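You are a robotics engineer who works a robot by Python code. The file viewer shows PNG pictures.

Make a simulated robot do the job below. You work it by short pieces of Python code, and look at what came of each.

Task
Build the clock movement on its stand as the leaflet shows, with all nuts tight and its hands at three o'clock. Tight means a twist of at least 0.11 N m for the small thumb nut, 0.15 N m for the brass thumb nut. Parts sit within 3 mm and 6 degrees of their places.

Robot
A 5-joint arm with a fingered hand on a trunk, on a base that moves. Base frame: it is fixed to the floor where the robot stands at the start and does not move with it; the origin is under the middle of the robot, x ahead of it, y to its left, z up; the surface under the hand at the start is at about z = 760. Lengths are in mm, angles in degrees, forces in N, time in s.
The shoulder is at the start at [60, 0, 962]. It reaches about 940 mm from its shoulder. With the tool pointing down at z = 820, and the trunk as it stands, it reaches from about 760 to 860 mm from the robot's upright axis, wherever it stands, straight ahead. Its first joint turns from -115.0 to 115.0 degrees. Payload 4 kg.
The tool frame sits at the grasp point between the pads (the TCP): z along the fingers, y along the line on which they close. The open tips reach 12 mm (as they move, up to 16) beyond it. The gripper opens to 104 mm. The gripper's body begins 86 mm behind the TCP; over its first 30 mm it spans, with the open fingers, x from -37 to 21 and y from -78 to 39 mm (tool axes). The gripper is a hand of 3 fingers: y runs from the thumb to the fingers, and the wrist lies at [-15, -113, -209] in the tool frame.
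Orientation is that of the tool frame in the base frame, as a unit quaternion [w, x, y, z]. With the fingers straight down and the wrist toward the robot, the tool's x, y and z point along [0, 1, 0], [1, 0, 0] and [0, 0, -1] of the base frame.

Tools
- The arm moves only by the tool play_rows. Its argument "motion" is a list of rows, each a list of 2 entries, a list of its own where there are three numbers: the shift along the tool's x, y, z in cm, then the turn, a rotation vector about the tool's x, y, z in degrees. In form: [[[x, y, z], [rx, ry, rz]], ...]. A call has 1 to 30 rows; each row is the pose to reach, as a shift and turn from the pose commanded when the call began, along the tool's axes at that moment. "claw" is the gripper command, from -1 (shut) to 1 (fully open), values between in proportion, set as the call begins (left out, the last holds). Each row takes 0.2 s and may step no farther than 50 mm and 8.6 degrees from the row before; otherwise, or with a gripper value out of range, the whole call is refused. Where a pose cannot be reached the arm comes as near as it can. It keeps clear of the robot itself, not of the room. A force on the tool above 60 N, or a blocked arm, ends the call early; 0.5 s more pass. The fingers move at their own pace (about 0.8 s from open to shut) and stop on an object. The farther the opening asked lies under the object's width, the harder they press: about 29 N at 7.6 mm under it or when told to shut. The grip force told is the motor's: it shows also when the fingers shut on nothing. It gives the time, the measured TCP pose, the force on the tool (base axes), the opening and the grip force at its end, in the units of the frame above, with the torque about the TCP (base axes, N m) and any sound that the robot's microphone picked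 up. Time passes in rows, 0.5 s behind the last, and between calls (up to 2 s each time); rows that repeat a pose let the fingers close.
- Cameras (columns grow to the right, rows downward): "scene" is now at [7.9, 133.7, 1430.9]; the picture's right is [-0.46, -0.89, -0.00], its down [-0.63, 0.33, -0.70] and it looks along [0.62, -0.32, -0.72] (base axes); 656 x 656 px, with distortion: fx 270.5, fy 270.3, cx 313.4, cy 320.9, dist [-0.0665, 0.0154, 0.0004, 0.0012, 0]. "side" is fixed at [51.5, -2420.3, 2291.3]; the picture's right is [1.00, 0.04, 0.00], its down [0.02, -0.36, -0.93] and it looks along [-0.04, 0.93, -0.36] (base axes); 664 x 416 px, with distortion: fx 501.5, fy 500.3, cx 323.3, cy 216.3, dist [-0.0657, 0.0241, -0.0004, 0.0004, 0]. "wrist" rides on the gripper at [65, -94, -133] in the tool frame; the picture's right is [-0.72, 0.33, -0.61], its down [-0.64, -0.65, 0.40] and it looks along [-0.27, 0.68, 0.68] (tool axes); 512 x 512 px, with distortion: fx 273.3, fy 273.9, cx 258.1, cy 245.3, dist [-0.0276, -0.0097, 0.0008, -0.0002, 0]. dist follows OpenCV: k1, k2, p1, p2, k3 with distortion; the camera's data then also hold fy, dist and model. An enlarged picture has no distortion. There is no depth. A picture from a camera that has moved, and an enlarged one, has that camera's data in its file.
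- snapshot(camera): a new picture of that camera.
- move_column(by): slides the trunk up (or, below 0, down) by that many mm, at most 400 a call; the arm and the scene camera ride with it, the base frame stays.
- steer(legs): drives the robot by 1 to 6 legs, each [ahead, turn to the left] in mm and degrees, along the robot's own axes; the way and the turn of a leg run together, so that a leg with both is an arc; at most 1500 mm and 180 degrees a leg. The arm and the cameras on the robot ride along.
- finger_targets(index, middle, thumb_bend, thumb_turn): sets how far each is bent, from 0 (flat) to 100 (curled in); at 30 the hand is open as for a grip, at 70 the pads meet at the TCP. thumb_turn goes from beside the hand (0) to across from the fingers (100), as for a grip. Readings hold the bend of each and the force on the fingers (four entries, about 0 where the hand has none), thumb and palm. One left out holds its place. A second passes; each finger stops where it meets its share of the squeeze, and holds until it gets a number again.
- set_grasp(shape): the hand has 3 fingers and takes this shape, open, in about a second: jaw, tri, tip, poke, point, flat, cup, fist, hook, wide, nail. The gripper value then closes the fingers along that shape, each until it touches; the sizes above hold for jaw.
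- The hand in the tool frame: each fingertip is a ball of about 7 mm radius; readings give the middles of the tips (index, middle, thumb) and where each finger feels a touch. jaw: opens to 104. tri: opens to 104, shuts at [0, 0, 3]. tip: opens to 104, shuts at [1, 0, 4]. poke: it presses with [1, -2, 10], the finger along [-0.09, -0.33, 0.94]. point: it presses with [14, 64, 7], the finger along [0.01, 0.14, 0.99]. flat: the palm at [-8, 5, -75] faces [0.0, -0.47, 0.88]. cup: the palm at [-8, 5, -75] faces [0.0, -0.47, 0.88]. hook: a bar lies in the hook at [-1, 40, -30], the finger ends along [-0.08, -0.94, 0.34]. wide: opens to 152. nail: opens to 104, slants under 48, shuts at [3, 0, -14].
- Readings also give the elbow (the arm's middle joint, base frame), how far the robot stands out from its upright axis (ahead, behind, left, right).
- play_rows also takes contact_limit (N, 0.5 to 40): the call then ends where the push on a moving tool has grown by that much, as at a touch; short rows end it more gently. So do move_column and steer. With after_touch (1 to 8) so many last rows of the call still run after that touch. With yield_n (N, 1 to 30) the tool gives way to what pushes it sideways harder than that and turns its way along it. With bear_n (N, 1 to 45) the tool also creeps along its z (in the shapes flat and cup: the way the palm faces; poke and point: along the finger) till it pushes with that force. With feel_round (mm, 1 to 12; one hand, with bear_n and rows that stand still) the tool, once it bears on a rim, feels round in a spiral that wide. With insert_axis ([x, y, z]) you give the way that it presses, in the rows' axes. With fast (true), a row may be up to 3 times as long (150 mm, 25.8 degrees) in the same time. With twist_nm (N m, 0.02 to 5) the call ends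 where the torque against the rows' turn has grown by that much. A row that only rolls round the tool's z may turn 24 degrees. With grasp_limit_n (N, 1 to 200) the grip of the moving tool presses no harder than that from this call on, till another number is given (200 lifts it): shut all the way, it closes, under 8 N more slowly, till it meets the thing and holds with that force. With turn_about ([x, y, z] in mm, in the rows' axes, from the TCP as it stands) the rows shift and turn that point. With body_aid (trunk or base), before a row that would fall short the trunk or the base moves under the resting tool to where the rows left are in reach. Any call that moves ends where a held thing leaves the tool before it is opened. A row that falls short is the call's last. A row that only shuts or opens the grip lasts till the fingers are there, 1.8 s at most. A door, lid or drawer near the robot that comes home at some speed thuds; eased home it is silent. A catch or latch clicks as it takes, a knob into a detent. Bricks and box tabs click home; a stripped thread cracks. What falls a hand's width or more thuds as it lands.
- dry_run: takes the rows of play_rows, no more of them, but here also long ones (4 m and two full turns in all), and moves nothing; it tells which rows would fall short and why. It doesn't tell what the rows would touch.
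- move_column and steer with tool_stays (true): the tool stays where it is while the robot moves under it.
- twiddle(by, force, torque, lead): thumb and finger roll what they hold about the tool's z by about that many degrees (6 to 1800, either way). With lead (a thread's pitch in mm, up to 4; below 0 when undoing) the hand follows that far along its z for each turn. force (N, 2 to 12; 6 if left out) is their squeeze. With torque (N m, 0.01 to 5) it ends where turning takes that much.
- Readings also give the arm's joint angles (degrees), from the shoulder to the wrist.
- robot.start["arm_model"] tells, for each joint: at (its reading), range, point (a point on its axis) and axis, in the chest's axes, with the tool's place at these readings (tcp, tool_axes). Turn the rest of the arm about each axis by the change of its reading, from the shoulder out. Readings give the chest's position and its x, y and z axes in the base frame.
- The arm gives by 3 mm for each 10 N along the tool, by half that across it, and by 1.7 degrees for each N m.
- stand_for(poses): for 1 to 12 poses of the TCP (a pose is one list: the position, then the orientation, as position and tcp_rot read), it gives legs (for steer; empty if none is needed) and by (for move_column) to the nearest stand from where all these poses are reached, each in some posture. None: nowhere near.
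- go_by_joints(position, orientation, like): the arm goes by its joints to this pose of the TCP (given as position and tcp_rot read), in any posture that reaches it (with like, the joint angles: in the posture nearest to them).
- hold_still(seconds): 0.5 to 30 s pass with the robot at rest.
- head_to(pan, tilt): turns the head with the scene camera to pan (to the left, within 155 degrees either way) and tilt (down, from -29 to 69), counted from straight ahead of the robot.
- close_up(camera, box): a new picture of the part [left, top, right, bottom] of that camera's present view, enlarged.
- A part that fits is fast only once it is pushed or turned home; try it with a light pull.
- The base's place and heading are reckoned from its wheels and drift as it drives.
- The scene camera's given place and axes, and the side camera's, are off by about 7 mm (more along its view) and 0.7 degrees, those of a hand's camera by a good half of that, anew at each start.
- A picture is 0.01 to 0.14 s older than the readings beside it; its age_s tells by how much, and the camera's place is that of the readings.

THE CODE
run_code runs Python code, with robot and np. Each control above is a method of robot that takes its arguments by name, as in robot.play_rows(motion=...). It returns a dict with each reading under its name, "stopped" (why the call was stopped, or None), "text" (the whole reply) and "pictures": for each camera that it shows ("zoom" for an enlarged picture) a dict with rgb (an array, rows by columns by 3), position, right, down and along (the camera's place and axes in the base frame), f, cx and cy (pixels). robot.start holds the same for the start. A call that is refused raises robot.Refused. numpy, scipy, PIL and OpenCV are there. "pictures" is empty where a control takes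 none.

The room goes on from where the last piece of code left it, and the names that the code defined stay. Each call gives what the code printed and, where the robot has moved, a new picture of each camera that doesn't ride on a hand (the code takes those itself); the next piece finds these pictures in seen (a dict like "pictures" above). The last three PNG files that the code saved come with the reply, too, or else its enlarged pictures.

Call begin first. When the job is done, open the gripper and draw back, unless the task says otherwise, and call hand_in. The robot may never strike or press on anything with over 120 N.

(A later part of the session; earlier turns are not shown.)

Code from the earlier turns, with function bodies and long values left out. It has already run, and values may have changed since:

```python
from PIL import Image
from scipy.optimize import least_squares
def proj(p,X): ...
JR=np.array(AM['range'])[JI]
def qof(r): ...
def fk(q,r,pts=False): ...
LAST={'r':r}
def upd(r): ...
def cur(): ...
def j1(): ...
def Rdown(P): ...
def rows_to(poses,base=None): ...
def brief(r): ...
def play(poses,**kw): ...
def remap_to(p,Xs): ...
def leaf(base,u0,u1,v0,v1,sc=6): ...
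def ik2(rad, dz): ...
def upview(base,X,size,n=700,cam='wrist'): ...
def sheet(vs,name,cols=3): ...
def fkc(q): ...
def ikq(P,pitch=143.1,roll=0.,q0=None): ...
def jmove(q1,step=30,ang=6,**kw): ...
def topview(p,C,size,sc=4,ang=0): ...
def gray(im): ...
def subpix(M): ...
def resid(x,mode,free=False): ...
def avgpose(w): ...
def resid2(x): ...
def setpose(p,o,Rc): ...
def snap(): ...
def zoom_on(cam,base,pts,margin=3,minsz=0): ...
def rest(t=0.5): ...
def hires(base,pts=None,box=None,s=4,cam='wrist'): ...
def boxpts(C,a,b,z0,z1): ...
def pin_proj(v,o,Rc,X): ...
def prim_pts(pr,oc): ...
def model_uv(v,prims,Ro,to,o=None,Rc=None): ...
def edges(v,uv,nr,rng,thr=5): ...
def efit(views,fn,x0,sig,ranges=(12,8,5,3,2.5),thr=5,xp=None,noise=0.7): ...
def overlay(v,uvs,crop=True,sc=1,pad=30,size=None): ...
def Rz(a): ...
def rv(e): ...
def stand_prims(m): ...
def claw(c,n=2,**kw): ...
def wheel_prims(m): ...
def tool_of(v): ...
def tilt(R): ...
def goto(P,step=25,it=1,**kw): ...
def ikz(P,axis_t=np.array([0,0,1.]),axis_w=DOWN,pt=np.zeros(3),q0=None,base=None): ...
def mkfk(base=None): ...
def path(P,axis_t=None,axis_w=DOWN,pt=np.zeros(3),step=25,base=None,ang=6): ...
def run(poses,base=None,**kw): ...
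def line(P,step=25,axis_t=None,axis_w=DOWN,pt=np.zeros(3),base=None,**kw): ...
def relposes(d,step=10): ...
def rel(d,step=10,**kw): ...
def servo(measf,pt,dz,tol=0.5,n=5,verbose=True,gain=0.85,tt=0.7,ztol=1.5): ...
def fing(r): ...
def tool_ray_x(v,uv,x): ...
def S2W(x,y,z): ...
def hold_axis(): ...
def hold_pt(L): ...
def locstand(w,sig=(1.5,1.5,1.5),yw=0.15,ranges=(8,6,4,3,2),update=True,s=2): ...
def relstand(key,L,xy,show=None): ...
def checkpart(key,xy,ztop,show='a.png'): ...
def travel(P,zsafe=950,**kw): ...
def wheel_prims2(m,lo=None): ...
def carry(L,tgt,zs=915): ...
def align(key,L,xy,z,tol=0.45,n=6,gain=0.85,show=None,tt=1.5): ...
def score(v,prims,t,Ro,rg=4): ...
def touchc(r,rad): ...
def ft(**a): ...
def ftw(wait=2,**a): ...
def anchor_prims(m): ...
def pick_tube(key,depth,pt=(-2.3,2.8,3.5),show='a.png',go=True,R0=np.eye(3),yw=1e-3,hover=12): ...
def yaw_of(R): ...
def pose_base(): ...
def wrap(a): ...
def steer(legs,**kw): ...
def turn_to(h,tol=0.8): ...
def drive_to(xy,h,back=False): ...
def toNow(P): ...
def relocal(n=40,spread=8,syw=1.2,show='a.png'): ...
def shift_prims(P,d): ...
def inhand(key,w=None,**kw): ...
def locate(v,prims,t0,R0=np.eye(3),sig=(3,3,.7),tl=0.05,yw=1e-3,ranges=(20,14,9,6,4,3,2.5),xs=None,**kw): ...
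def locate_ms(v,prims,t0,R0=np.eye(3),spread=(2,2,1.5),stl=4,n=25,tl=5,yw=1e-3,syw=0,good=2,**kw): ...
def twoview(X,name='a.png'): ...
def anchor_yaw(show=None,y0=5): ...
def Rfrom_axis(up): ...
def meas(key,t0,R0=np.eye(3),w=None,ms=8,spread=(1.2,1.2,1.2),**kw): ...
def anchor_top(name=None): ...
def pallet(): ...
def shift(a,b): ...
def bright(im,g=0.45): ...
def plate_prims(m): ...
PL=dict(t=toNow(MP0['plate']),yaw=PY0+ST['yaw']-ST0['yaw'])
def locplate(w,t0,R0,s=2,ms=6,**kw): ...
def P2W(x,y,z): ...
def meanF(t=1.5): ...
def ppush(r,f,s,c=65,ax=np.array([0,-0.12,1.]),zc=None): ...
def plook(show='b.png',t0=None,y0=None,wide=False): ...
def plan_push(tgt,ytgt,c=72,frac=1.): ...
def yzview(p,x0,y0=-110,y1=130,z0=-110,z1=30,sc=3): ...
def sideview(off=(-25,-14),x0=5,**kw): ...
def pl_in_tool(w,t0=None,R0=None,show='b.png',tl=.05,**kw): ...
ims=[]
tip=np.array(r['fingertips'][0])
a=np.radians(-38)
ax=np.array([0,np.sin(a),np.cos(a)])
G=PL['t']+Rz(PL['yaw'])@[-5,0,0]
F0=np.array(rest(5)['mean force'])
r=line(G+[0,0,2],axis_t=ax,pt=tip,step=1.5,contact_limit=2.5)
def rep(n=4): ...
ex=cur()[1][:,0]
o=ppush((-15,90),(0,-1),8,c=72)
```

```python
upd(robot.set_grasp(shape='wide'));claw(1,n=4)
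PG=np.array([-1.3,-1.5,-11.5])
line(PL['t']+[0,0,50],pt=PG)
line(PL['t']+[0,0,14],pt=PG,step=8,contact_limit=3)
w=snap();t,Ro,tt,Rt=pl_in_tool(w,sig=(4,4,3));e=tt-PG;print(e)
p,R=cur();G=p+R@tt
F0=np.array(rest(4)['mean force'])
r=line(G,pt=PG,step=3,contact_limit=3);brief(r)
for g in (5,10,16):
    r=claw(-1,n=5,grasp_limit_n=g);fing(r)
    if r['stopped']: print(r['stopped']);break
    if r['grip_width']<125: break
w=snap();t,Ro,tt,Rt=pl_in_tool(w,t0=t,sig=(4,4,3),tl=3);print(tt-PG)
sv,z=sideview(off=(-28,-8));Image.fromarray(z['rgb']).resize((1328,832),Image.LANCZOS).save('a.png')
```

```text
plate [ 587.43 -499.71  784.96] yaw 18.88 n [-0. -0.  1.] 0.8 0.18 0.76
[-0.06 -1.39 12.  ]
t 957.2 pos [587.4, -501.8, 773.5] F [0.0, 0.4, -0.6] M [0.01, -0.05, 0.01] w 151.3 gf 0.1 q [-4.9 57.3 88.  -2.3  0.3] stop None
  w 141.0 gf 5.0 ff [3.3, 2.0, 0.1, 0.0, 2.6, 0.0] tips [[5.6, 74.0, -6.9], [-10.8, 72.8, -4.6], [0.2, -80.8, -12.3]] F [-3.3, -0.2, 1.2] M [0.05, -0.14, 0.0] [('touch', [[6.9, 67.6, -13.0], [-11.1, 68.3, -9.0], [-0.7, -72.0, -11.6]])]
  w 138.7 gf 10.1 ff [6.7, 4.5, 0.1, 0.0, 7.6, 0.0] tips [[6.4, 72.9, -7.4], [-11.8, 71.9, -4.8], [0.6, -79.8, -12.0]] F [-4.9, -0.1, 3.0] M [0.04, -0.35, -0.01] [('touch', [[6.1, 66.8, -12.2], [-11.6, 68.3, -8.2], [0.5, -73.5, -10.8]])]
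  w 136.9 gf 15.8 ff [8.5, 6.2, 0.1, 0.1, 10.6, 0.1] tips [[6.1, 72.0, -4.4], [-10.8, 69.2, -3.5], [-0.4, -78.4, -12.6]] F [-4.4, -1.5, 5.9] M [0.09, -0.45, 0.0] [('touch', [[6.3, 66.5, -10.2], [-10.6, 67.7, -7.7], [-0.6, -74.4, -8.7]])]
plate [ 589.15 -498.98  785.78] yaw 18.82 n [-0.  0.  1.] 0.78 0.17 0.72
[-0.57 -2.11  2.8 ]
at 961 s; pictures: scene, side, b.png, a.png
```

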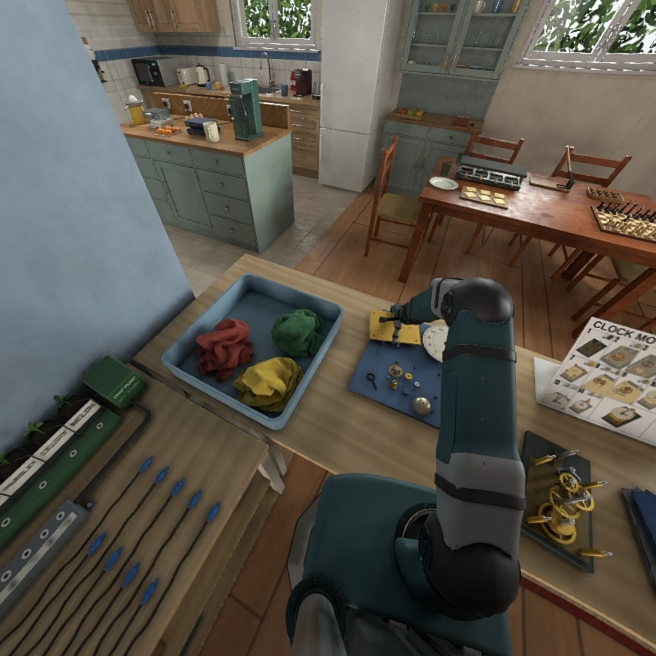

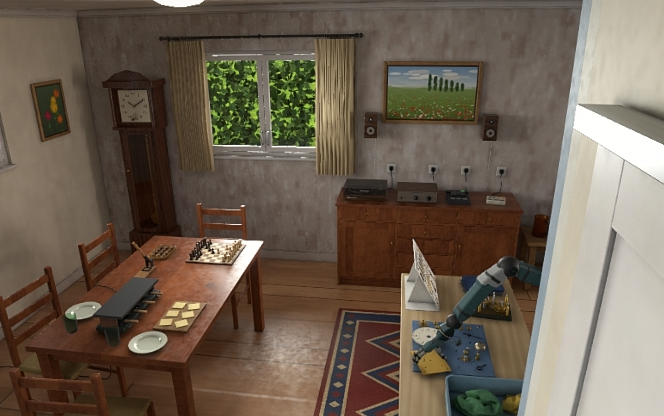

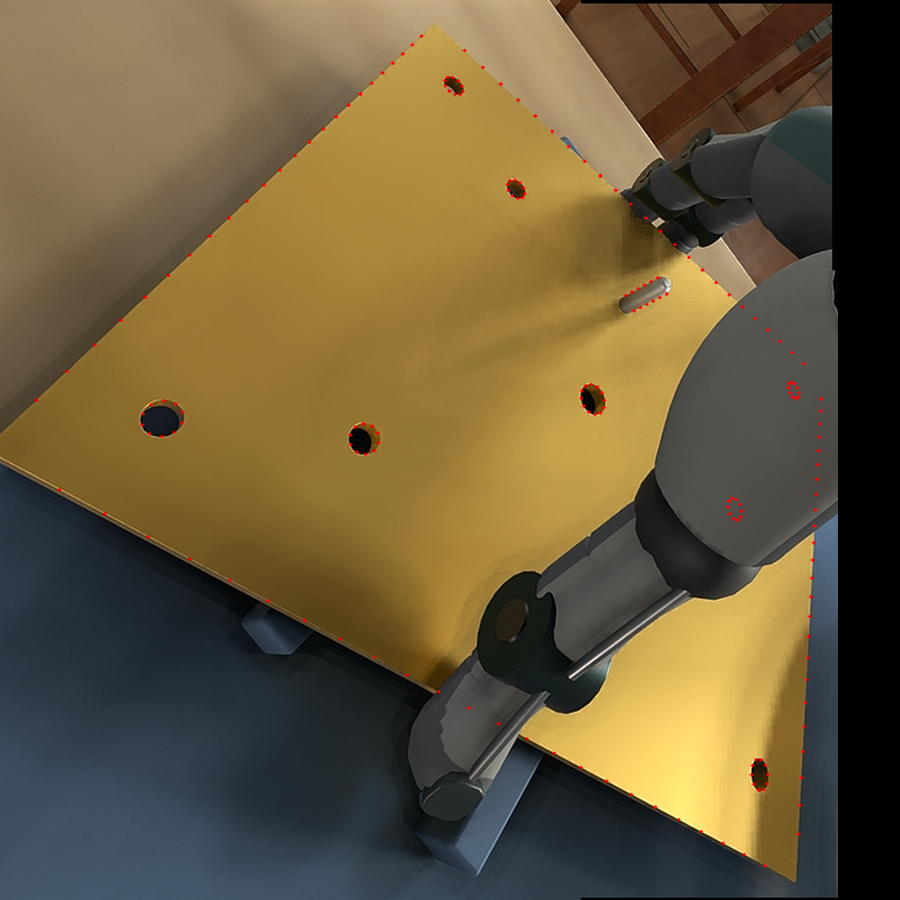

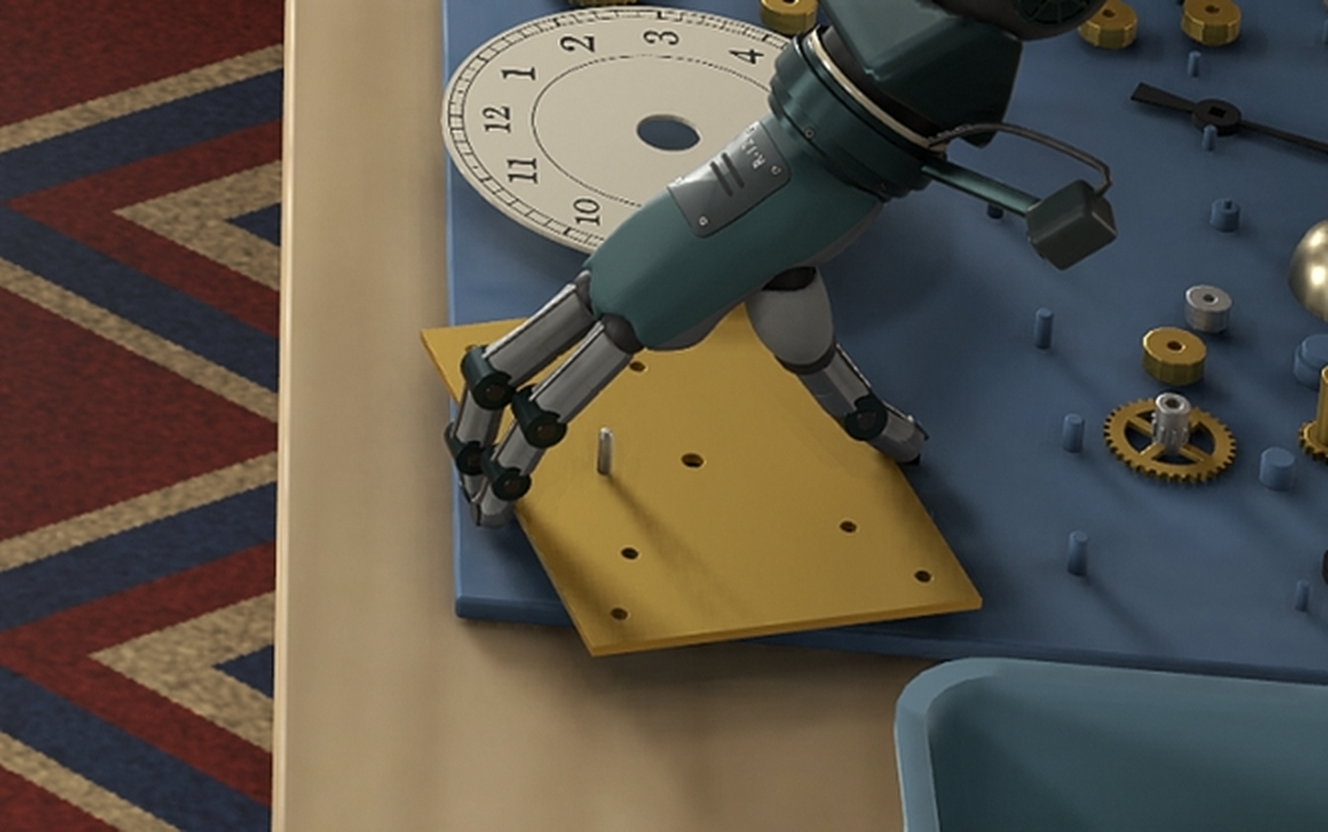

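```python
for k in range(5):
    rel([0,0,1.2],step=.6);r=rest(3);print(np.array(r['mean force'])-F0,r['position']);fing(r)
    if r['stopped'] or r['grip_width']<128: break
r=claw(1,n=4);fing(r)
rel([0,0,40])
```

```text
[-0.22  1.05  5.82] [589.0, -501.0, 778.2]
  w 130.8 gf 16.2 ff [15.9, 14.2, 0.1, 0.0, 31.8, 0.0] tips [[5.9, 72.7, -6.1], [-11.3, 72.3, -2.7], [0.0, -76.4, -8.6]] F [-0.3, 2.6, 7.1] M [0.22, -0.96, 0.2] [('touch', [[5.7, 68.3, -8.5], [-11.3, 69.2, -5.1], [-0.4, -72.4, -6.5]])]
[ 1.19 -0.56 15.46] [587.3, -501.2, 785.6]
  w 120.3 gf 15.8 ff [11.2, 6.3, 0.0, 0.1, 27.7, 0.0] tips [[7.4, 64.3, -0.9], [-9.7, 67.0, 0.2], [0.9, -71.1, -3.4]] F [-0.1, -2.7, 15.2] M [0.24, -0.63, -0.16] [('touch', [[7.4, 61.4, -3.0], [-10.3, 63.5, 1.1], [-4.4, -74.9, -1.5]])]
  w 151.9 gf 0.0 ff [0.1, 0.0, 0.0, 0.0, 0.0, 0.1] tips [[6.6, 83.3, -14.5], [-11.2, 83.5, -12.6], [-0.3, -84.4, -14.9]] F [0.9, -0.4, 0.3] M [0.0, 0.02, -0.02] []
at 973 s; pictures: scene, side
```

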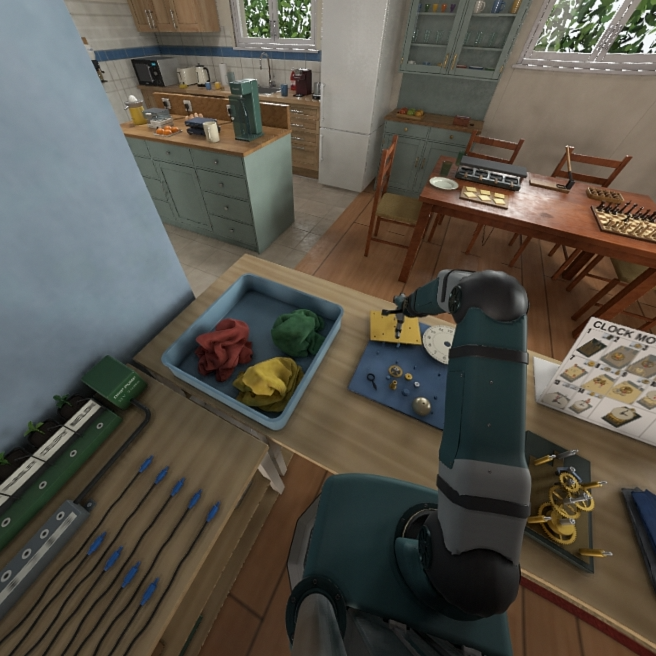

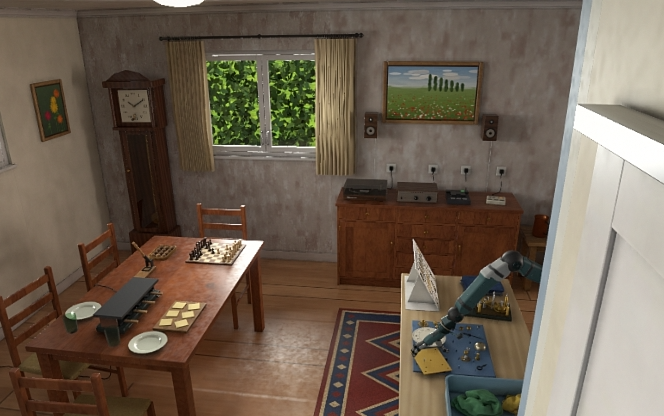

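```python
line([700,-440,900])
upd(robot.set_grasp(shape='jaw'));claw(1,n=2,grasp_limit_n=200)
TW={}
ims=[]
ftw(index=25,middle=25)
for tt_,tb in ((100,100),(80,100),(60,100),(40,100),(20,100),(0,100),(60,80),(80,80)):
    r=upd(robot.finger_targets(thumb_bend=tb,thumb_turn=tt_));r=upd(robot.hold_still(seconds=1.0));TW[(tt_,tb)]=r['fingertips'][2];print(tt_,tb,r['bend'],r['fingertips'],r['finger forces'])
    if tb==100 and tt_ in (100,60,20):
        w=snap();sv,z=sideview(off=(-28,-8));ims.append(np.hstack([yzview(w,7),sv]))
Image.fromarray(np.vstack(ims)).save('a.png')
```

```text
{'index': 25, 'middle': 25} [25.0, 25.0, 34.0, 97.0] [[6.6, 64.5, 0.2], [-11.0, 68.4, 2.5], [0.1, -59.7, 2.1]] d_i 124.4 d_m 128.6
100 100 [25.0, 25.0, 100.0, 39.0] [[6.6, 64.5, 0.2], [-11.0, 68.4, 2.5], [22.8, 34.7, -34.5]] [0.0, 0.0, 0.1, 0.0, 0.0, 0.0]
80 100 [25.0, 25.0, 100.0, 30.0] [[6.6, 64.5, 0.2], [-11.0, 68.4, 2.5], [33.0, 37.8, -41.5]] [0.1, 0.0, 0.0, 0.0, 0.1, 0.0]
60 100 [25.0, 25.0, 100.0, 30.0] [[6.6, 64.5, 0.2], [-11.0, 68.4, 2.5], [33.1, 37.8, -40.4]] [0.0, 0.1, 0.1, 0.1, 0.0, 0.1]
40 100 [25.0, 25.0, 100.0, 30.0] [[6.6, 64.5, 0.2], [-11.0, 68.4, 2.5], [33.1, 37.8, -40.4]] [0.0, 0.0, 0.0, 0.0, 0.0, 0.1]
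20 100 [25.0, 25.0, 100.0, 23.0] [[6.6, 64.5, 0.2], [-11.0, 68.4, 2.5], [38.2, 41.0, -46.9]] [0.1, 0.0, 0.0, 0.0, 0.1, 0.1]
0 100 [25.0, 25.0, 100.0, 20.0] [[6.6, 64.5, 0.2], [-11.0, 68.4, 2.5], [39.0, 42.4, -49.8]] [0.0, 0.0, 0.1, 0.0, 0.0, 0.0]
60 80 [25.0, 25.0, 91.0, 26.0] [[6.6, 64.5, 0.2], [-11.0, 68.4, 2.5], [61.1, 11.2, -23.0]] [0.0, 0.0, 0.0, 0.0, 0.0, 0.1]
80 80 [25.0, 25.0, 88.0, 30.0] [[6.6, 64.5, 0.2], [-11.0, 68.4, 2.5], [62.9, 13.5, -25.3]] [0.0, 0.0, 0.0, 0.0, 0.0, 0.0]
at 996 s; pictures: scene, side, a.png
```

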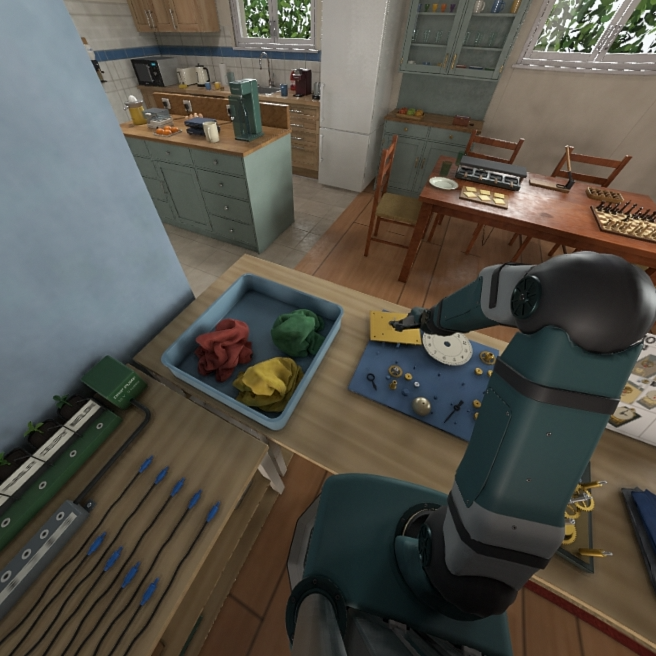

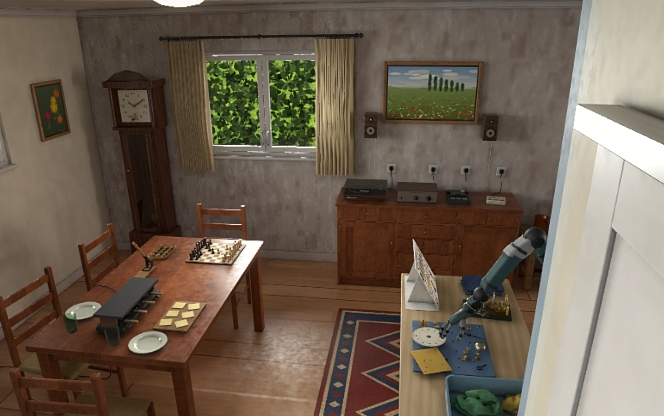

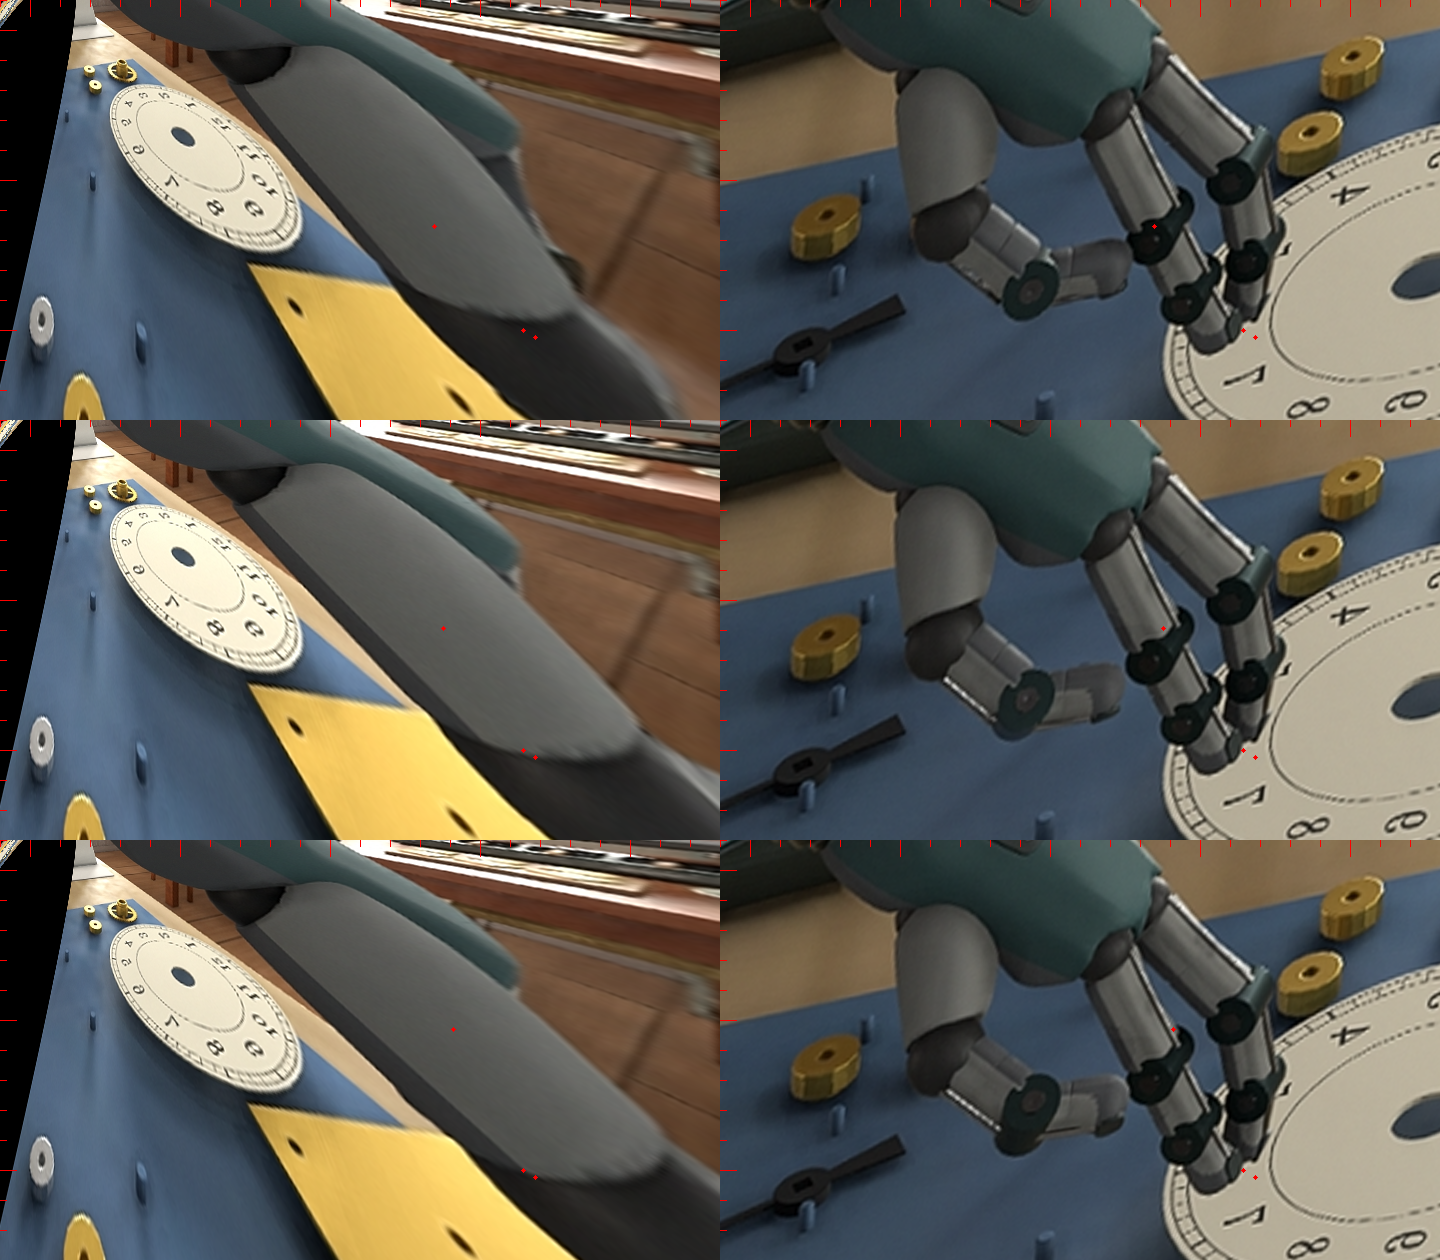

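```python
ftw(wait=6,index=0,middle=0,thumb_bend=0,thumb_turn=100);r=upd(robot.hold_still(seconds=1.5));print(r['fingertips'])
tip=np.array(r['fingertips'][2])
w=plook(wide=True,show=None)
G=PL['t']+Rz(PL['yaw'])@[10,0,0]
line(G+[0,0,25],pt=tip,step=15,contact_limit=2)
F0=np.array(rest(5)['mean force']);print(F0)
r=line(G+[0,0,2],pt=tip,step=1.5,contact_limit=3.5)
def rep(n=3):
    r=rest(n);f=np.array(r['mean force'])-F0;print(f.round(2),'mu %.2f'%(np.hypot(*f[:2])/max(f[2],.01)),r['position'],r['fingertips'][2],r.get('touch'),r['finger forces'][4]);return f
def tmove(d,n=4,**kw): return upd(robot.play_rows(motion=[[list(np.array(d,float)*(i+1)/n/10),[0,0,0]] for i in range(n)],**kw))
f=rep()
while f[2]<3.5:
    tmove([0,0,.5],1);f=rep()
for k in range(5):
    tmove([1.5,0,0]);rep()
upd(robot.hold_still(seconds=5));rep()
for k in range(5):
    tmove([-2,0,0]);rep()
rel([0,0,40])
```

```text
{'index': 0, 'middle': 0, 'thumb_bend': 0, 'thumb_turn': 100} [0.0, 0.0, 2.0, 94.0] [[11.8, 98.2, -27.1], [-10.6, 106.1, -20.1], [2.2, -78.1, -6.8]] d_i 177.7 d_m 185.1
[[11.8, 98.2, -27.1], [-10.6, 106.1, -20.1], [2.2, -78.1, -6.8]]
plate [ 591.14 -496.95  786.41] 20.268249208839986 0.96 0.12 0.94
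[-0.02  0.03 -0.04]
STOP: stopped in row 15: the force on the tool changed by as much as was asked; the commanded pose now lies on the row's line, as far along as the tool got
[-0.31 -0.08  2.83] mu 0.11 [525.7, -514.9, 784.4] [-5.7, -77.8, -8.5] [None, None, [-6.5, -78.6, -0.9]] 2.6
[ 0.16 -0.01  3.46] mu 0.05 [525.7, -513.4, 783.6] [-5.7, -77.8, -8.5] [None, None, [-6.0, -78.6, -2.4]] 3.6
[-0.06  0.03  3.67] mu 0.02 [525.8, -513.8, 783.4] [-4.2, -79.1, -8.7] [None, None, [-3.6, -78.9, -2.7]] 3.7
[-0.14  0.91  3.65] mu 0.25 [527.2, -514.5, 784.9] [-3.2, -77.1, -6.3] [None, None, [-3.9, -78.0, -1.3]] 4.6
[ 0.73 -0.27  3.33] mu 0.23 [527.9, -516.7, 783.3] [-8.0, -77.4, -8.1] [None, None, [-7.6, -77.4, -2.5]] 3.4
[-0.67  1.15  4.12] mu 0.32 [528.3, -518.5, 783.4] [-5.7, -76.4, -9.2] [None, None, [-5.8, -76.7, -1.6]] 3.4
[-0.42  0.63  4.45] mu 0.17 [528.4, -519.5, 784.3] [-4.2, -77.2, -8.0] [None, None, [-3.7, -76.5, -2.7]] 4.5
[1.27 1.28 5.61] mu 0.32 [527.4, -519.5, 783.8] [-4.1, -77.3, -8.5] [None, None, [-4.1, -76.9, -2.1]] 6.1
[0.51 1.1  6.18] mu 0.20 [527.1, -520.1, 782.9] [-3.7, -76.7, -6.6] [None, None, [-3.9, -77.0, -1.7]] 6.5
[0.22 0.15 5.36] mu 0.05 [527.7, -518.7, 784.0] [-4.7, -77.2, -7.4] [None, None, [-3.1, -77.4, -2.2]] 5.1
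[-0.65 -0.3   5.43] mu 0.13 [527.9, -516.5, 784.6] [-1.3, -76.7, -7.2] [None, None, [-2.2, -77.1, -1.3]] 6.3
[ 1.03 -0.32  5.34] mu 0.20 [526.9, -514.5, 783.8] [-0.8, -76.3, -6.8] [None, None, [-0.8, -75.8, -0.8]] 5.1
[ 0.81 -0.65  5.55] mu 0.19 [525.9, -514.6, 785.7] [-0.4, -76.3, -6.5] [None, None, [-1.1, -76.4, -1.1]] 6.3
[ 0.6  -1.1   6.05] mu 0.21 [525.3, -511.8, 784.1] [-2.2, -76.1, -6.8] [None, None, [-2.9, -75.6, -1.0]] 5.8
at 1084 s; pictures: scene, side, 1622_zoom.png
```

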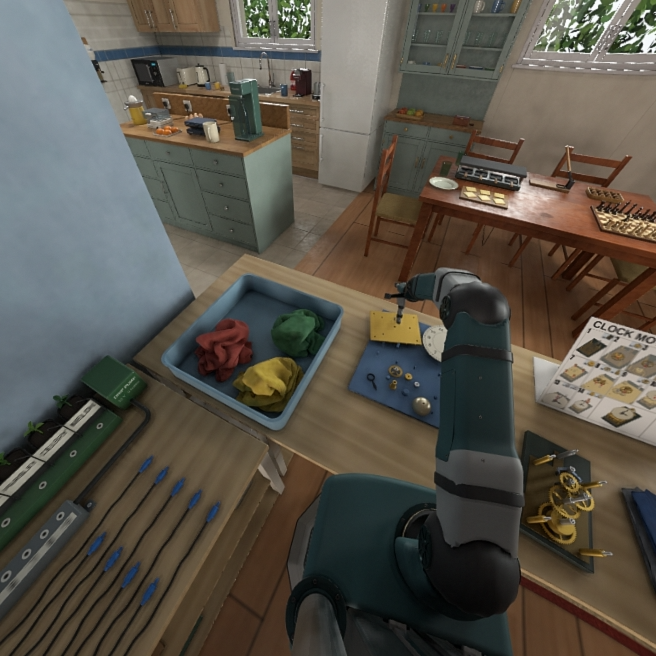

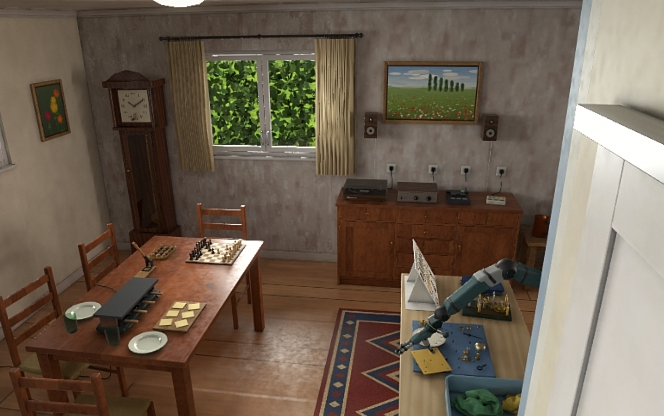

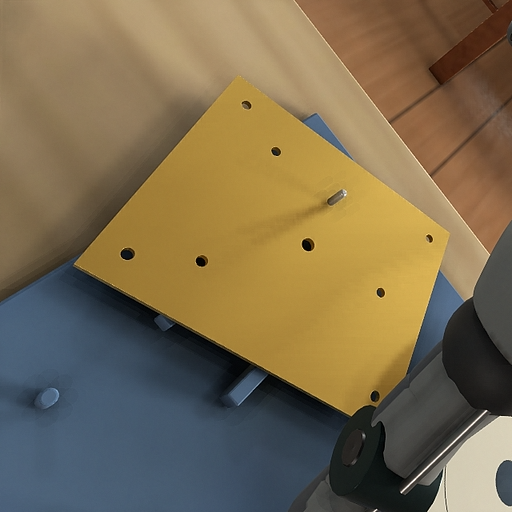

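```python
line([700,-440,980])
sd=robot.snapshot(camera='side')['pictures']['side'];Cc=np.array(sd['position'])
def solve_sq(P,sgn):
    d=P-Cc;d/=np.linalg.norm(d)
    best=None
    for r0 in (-130,-50,50,130):
        def f(q): 
            p,R=fkc(q);return np.r_[(p-P)/10,(R[:,0]*sgn+d)*50]
        q0=qof(LAST['r']).copy();q0[4]=r0
        s=least_squares(f,q0,bounds=(JR[:,0]+2,JR[:,1]-2))
        if best is None or s.cost<best.cost: best=s
    return best.x,best.cost
Pq=np.array([660,-440,1000.])
qa,c=solve_sq(Pq,1);print(qa,c,qa[1:4].sum());qb,c=solve_sq(Pq,-1);print(qb,c,qb[1:4].sum())
jmove(qa)
def sq_view(off=(-28,-8),y0=-70,y1=110,z0=-110,z1=30,sc=4):
    sd=robot.snapshot(camera='side')['pictures']['side'];p,R=cur();u=proj(sd,p+R@[0,20,-40])+off
    z=dict(robot.close_up(camera='side',box=[int(u[0]-40),int(u[1]-25),int(u[0]+40),int(u[1]+25)])['pictures']['zoom'])
    k=z['f']/sd['f'];z['cx']+=off[0]*k;z['cy']+=off[1]*k
    return yzview(z,0,y0,y1,z0,z1,sc)
ims=[]
for b,m,tb in ((25,25,100),(35,35,92),(45,45,85),(55,55,78)):
    upd(robot.finger_targets(index=b,middle=m,thumb_bend=tb,thumb_turn=100));r=upd(robot.hold_still(seconds=1.5));print(r['bend'],r['fingertips'],r['finger forces'])
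    ims.append(sq_view())
sheet(ims,'a.png',2)
```

```text
[  0.73  17.8  124.23 -14.8   42.03] 7.606397539285665e-26 127.22779065195877
[  -6.45   17.95  125.18  -10.32 -133.35] 4.7878228917394734e-27 132.8014929686343
[25.0, 25.0, 100.0, 38.0] [[6.6, 66.0, -0.4], [-11.0, 67.5, 3.1], [23.8, 35.0, -35.0]] [0.1, 0.0, 0.0, 0.1, 0.1, 0.0]
[35.0, 35.0, 98.0, 31.0] [[5.5, 51.9, 4.2], [-11.2, 51.4, 3.9], [42.0, 29.3, -32.3]] [0.0, 0.0, 0.0, 0.1, 0.0, 0.0]
[45.0, 45.0, 91.0, 32.0] [[5.6, 40.4, 4.0], [-11.5, 40.1, 4.2], [52.8, 22.1, -27.7]] [0.0, 0.0, 0.0, 0.0, 0.1, 0.0]
[54.0, 55.0, 86.0, 18.0] [[5.7, 27.2, 4.0], [-10.9, 26.6, 3.8], [63.4, 12.9, -26.1]] [0.1, 0.1, 0.1, 0.1, 0.0, 0.0]
at 1099 s; pictures: scene, side, a.png
```

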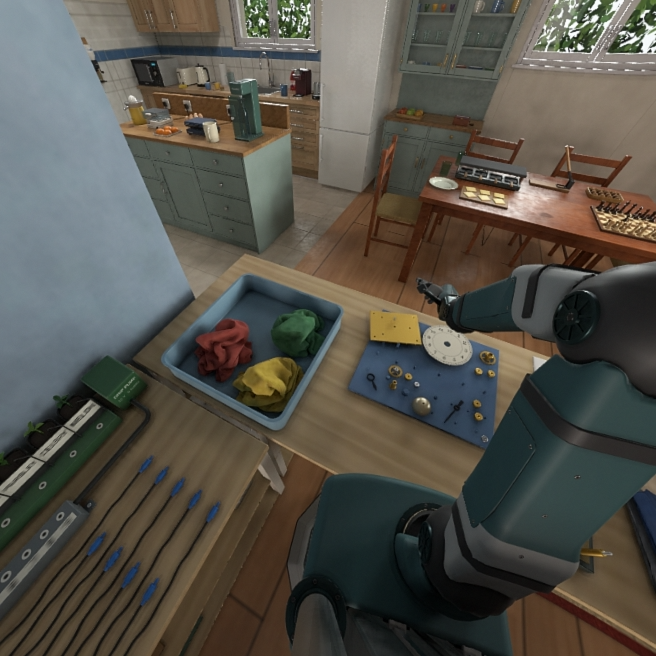

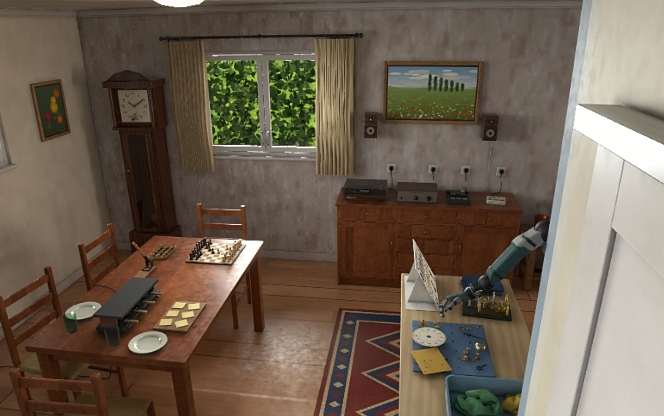

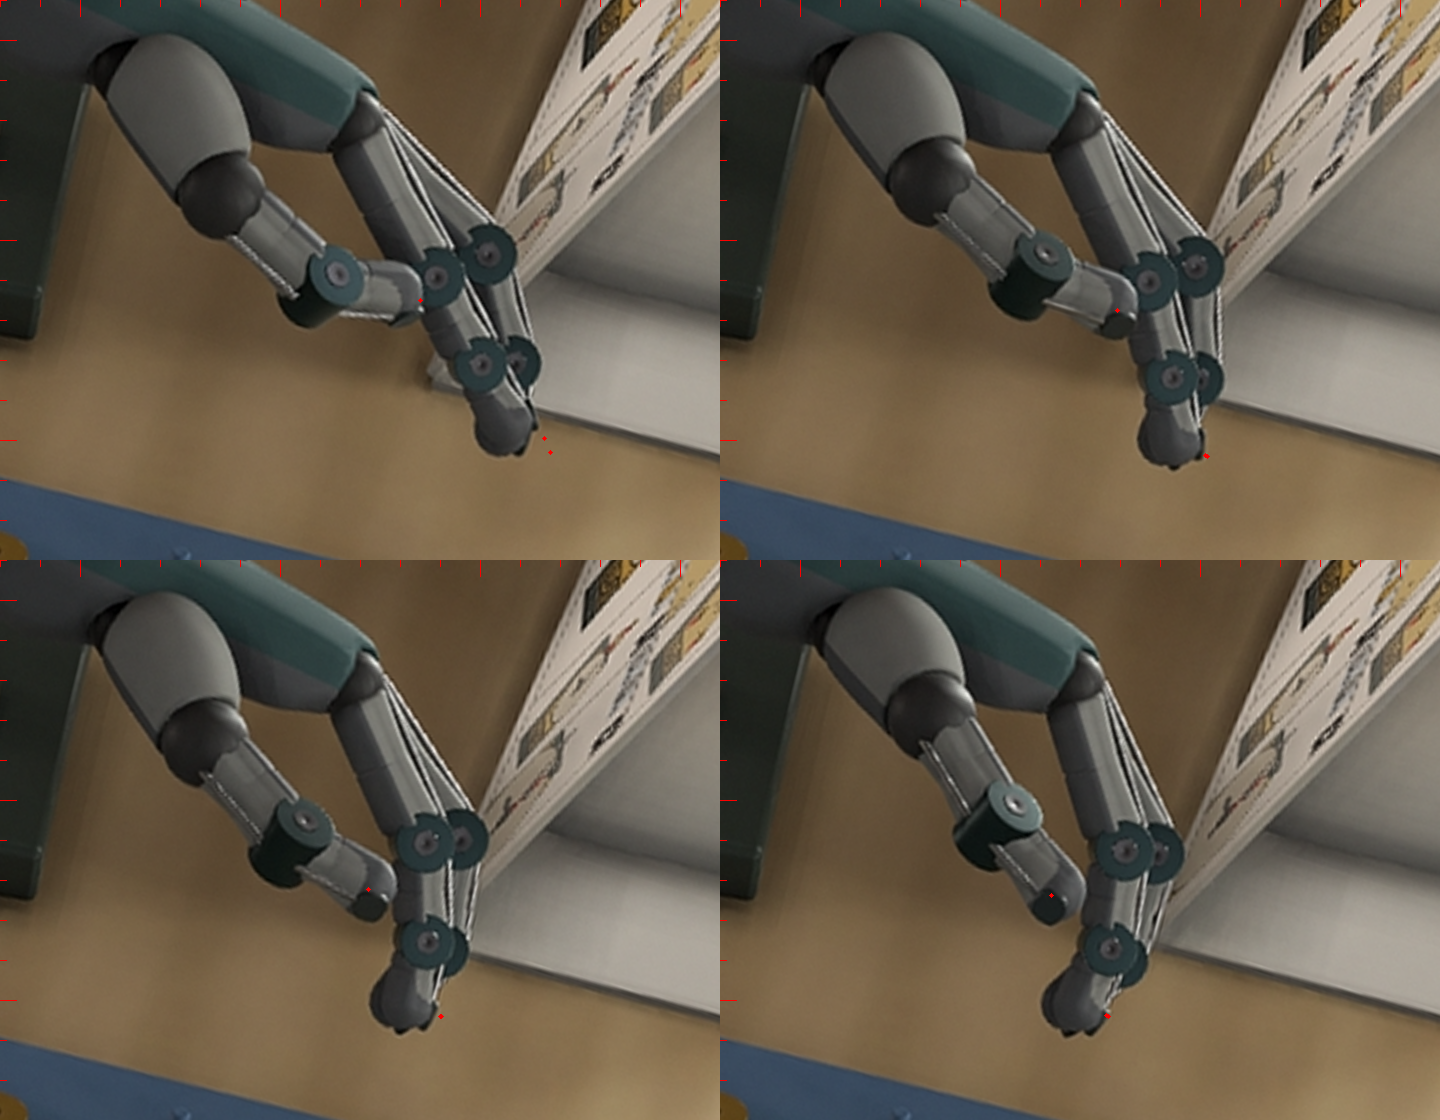

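```python
upd(robot.finger_targets(index=20,middle=20,thumb_bend=50,thumb_turn=100));r=upd(robot.hold_still(seconds=2));print(r['bend'],r['fingertips'])
ims=[]
for tb in (70,73,76,79,82,86,90,94,97,100):
    upd(robot.finger_targets(thumb_bend=tb));r=upd(robot.hold_still(seconds=1));print(tb,r['bend'],r['fingertips'][2],r['finger forces'])
    if tb in (73,76,82,100): ims.append(sq_view())
sheet(ims,'a.png',2)
```

```text
[21.0, 20.0, 39.0, 33.0] [[7.9, 71.8, -3.7], [-10.5, 76.4, 0.6], [70.2, -29.8, -19.5]]
70 [21.0, 20.0, 76.0, 45.0] [59.1, -14.0, -9.1] [0.0, 0.0, 0.0, 0.1, 0.0, 0.1]
73 [21.0, 20.0, 33.0, 43.0] [53.8, -9.9, -7.9] [0.1, 0.0, 0.0, 0.0, 0.0, 0.1]
76 [21.0, 20.0, 33.0, 42.0] [51.9, -6.8, -8.2] [0.1, 0.0, 0.0, 0.0, 0.0, 0.1]
79 [21.0, 20.0, 82.0, 38.0] [51.4, 3.5, -12.3] [0.0, 0.0, 0.1, 0.0, 0.0, 0.1]
82 [21.0, 20.0, 87.0, 27.0] [57.2, 11.3, -19.1] [0.0, 0.0, 0.1, 0.0, 0.0, 0.0]
86 [21.0, 20.0, 96.0, 30.0] [48.3, 23.5, -27.1] [0.0, 0.0, 0.0, 0.0, 0.0, 0.0]
90 [21.0, 20.0, 97.0, 30.0] [44.8, 28.3, -30.5] [0.0, 0.1, 0.0, 0.1, 0.0, 0.0]
94 [21.0, 20.0, 97.0, 32.0] [39.3, 33.0, -34.8] [0.0, 0.1, 0.1, 0.0, 0.1, 0.1]
97 [21.0, 20.0, 100.0, 31.0] [35.9, 36.0, -38.2] [0.0, 0.0, 0.0, 0.1, 0.1, 0.0]
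100 [21.0, 20.0, 100.0, 30.0] [31.5, 37.0, -41.8] [0.0, 0.1, 0.0, 0.1, 0.0, 0.0]
at 1123 s; pictures: scene, side, a.png
```

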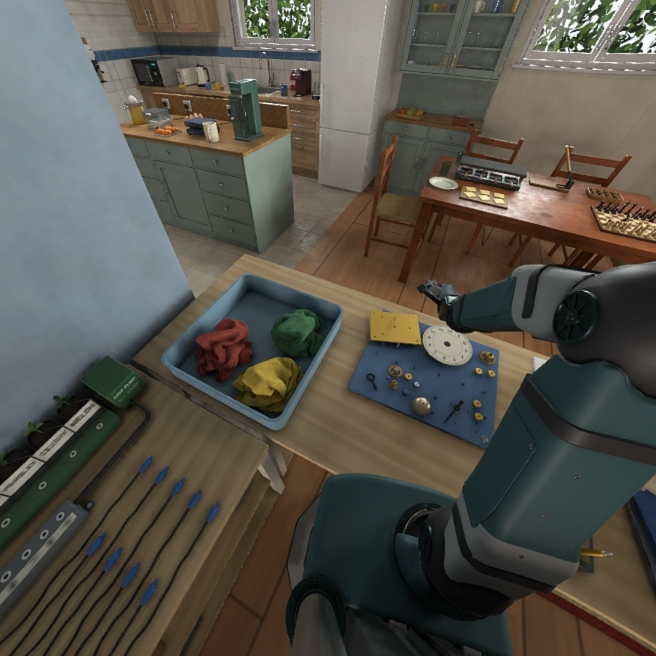

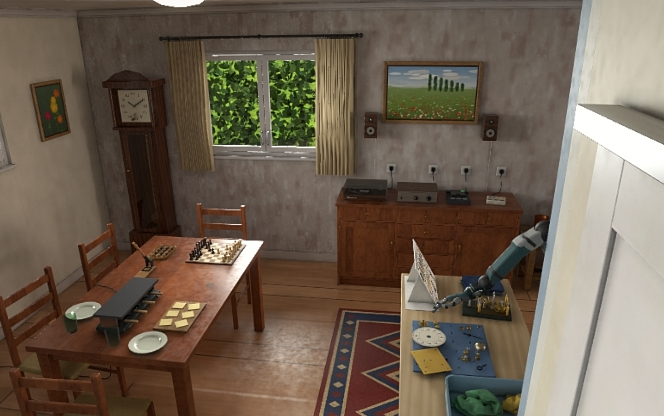

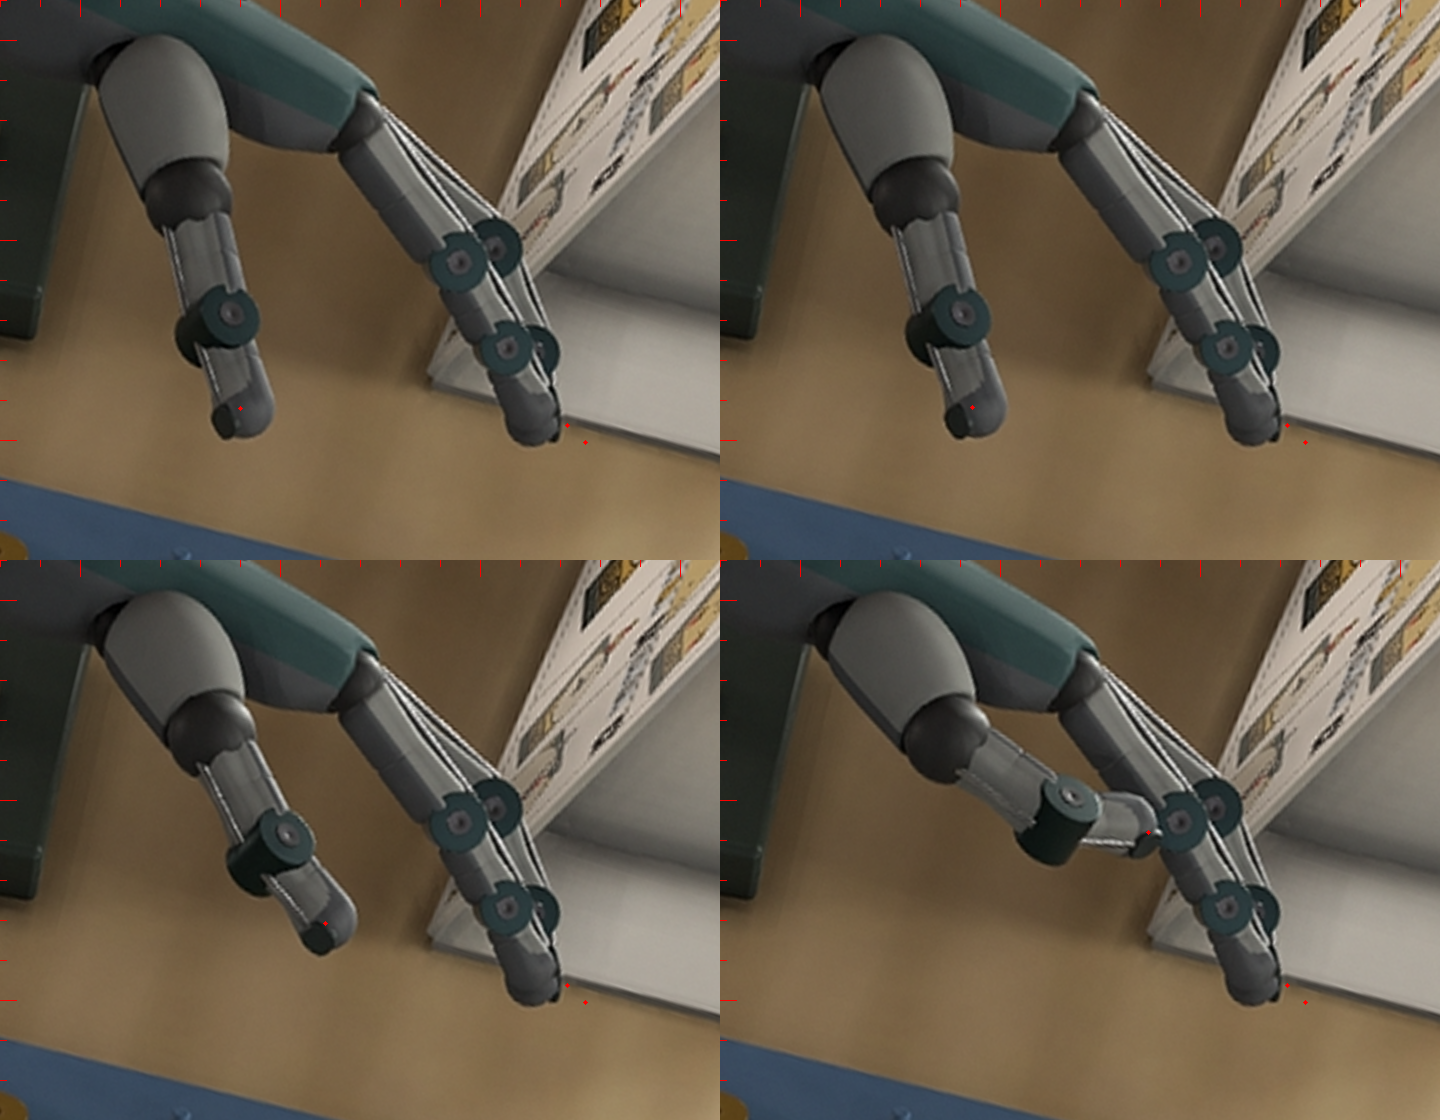

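```python
upd(robot.set_grasp(shape='jaw'));r=upd(robot.hold_still(seconds=1));print(r['bend'],r['fingertips'])
upd(robot.finger_targets(index=25,middle=25,thumb_bend=60,thumb_turn=100));r=upd(robot.hold_still(seconds=1));print(r['bend'],r['fingertips'])
ims=[]
for tb in (70,74,78,82,86,90,94,97,100):
    upd(robot.finger_targets(thumb_bend=tb,thumb_turn=100));r=upd(robot.hold_still(seconds=1));print(tb,r['bend'],r['fingertips'][2],r['finger forces'])
    if tb in (78,86,94,100): ims.append(sq_view())
sheet(ims,'a.png',2);print(r['text'])
```

```text
[31.0, 30.0, 34.0, 97.0] [[6.4, 57.7, 3.6], [-11.2, 57.9, 4.5], [0.7, -59.9, 2.0]]
[26.0, 25.0, 59.0, 100.0] [[5.8, 64.5, 0.9], [-10.7, 68.6, 2.8], [0.3, -21.0, 3.1]]
70 [26.0, 25.0, 71.0, 100.0] [-0.1, -8.2, 2.8] [0.0, 0.0, 0.1, 0.1, 0.0, 0.0]
74 [26.0, 25.0, 78.0, 100.0] [1.3, 0.2, 0.6] [0.0, 0.0, 0.0, 0.0, 0.1, 0.1]
78 [26.0, 25.0, 81.0, 100.0] [3.0, 7.0, -3.8] [0.1, 0.1, 0.0, 0.0, 0.0, 0.0]
82 [26.0, 25.0, 84.0, 99.0] [6.5, 12.8, -6.7] [0.0, 0.0, 0.1, 0.1, 0.0, 0.1]
86 [26.0, 25.0, 97.0, 69.0] [18.1, 13.0, -7.2] [0.0, 0.1, 0.0, 0.0, 0.0, 0.0]
90 [26.0, 25.0, 97.0, 47.0] [36.1, 15.0, -12.2] [0.1, 0.0, 0.0, 0.0, 0.0, 0.0]
94 [26.0, 25.0, 97.0, 30.0] [52.3, 24.9, -29.0] [0.0, 0.0, 0.0, 0.1, 0.2, 0.0]
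97 [26.0, 25.0, 100.0, 31.0] [36.3, 34.9, -37.8] [0.1, 0.0, 0.0, 0.1, 0.0, 0.1]
100 [26.0, 25.0, 100.0, 30.0] [31.6, 37.0, -41.8] [0.0, 0.0, 0.0, 0.0, 0.0, 0.0]
clock: 1146.1
position: [661.1, -443.1, 1002.3]
tcp_rot: [-0.257, -0.556, 0.782, -0.115]
ft_force: [-0.1, -0.3, -0.2]
mean force: [0.19, 0.16, 0.1]
moment: [0.02, 0.04, 0.01]
grip_width: 40.9
grip_force: 0.0
shape: fingers
bend: [26.0, 25.0, 100.0, 30.0]
finger forces: [0.0, 0.0, 0.0, 0.0, 0.0, 0.0]
fingertips: [[5.8, 64.5, 0.9], [-10.7, 68.6, 2.8], [31.6, 37.0, -41.8]]
joint angles: [0.6, 17.6, 0.0, 124.2, 0.0, -14.4, 42.2]
elbow: [1069.3, -320.2, 1414.0]
trunk travel left (down, up): [-614.0, 376.0]
robot x, y, heading: [1262.7, -281.1, -167.7]
stands out: [692.0, 286.0, 326.0, 326.0]
chest position: [1265.8, -279.9, 1100.6]
chest axes: [[-0.977, -0.2134, 0.0003], [0.2134, -0.977, -0.0022], [0.0007, -0.0021, 1.0]]
head pan, tilt: [15.0, 50.0]
at 1146 s; pictures: scene, side, a.png
```

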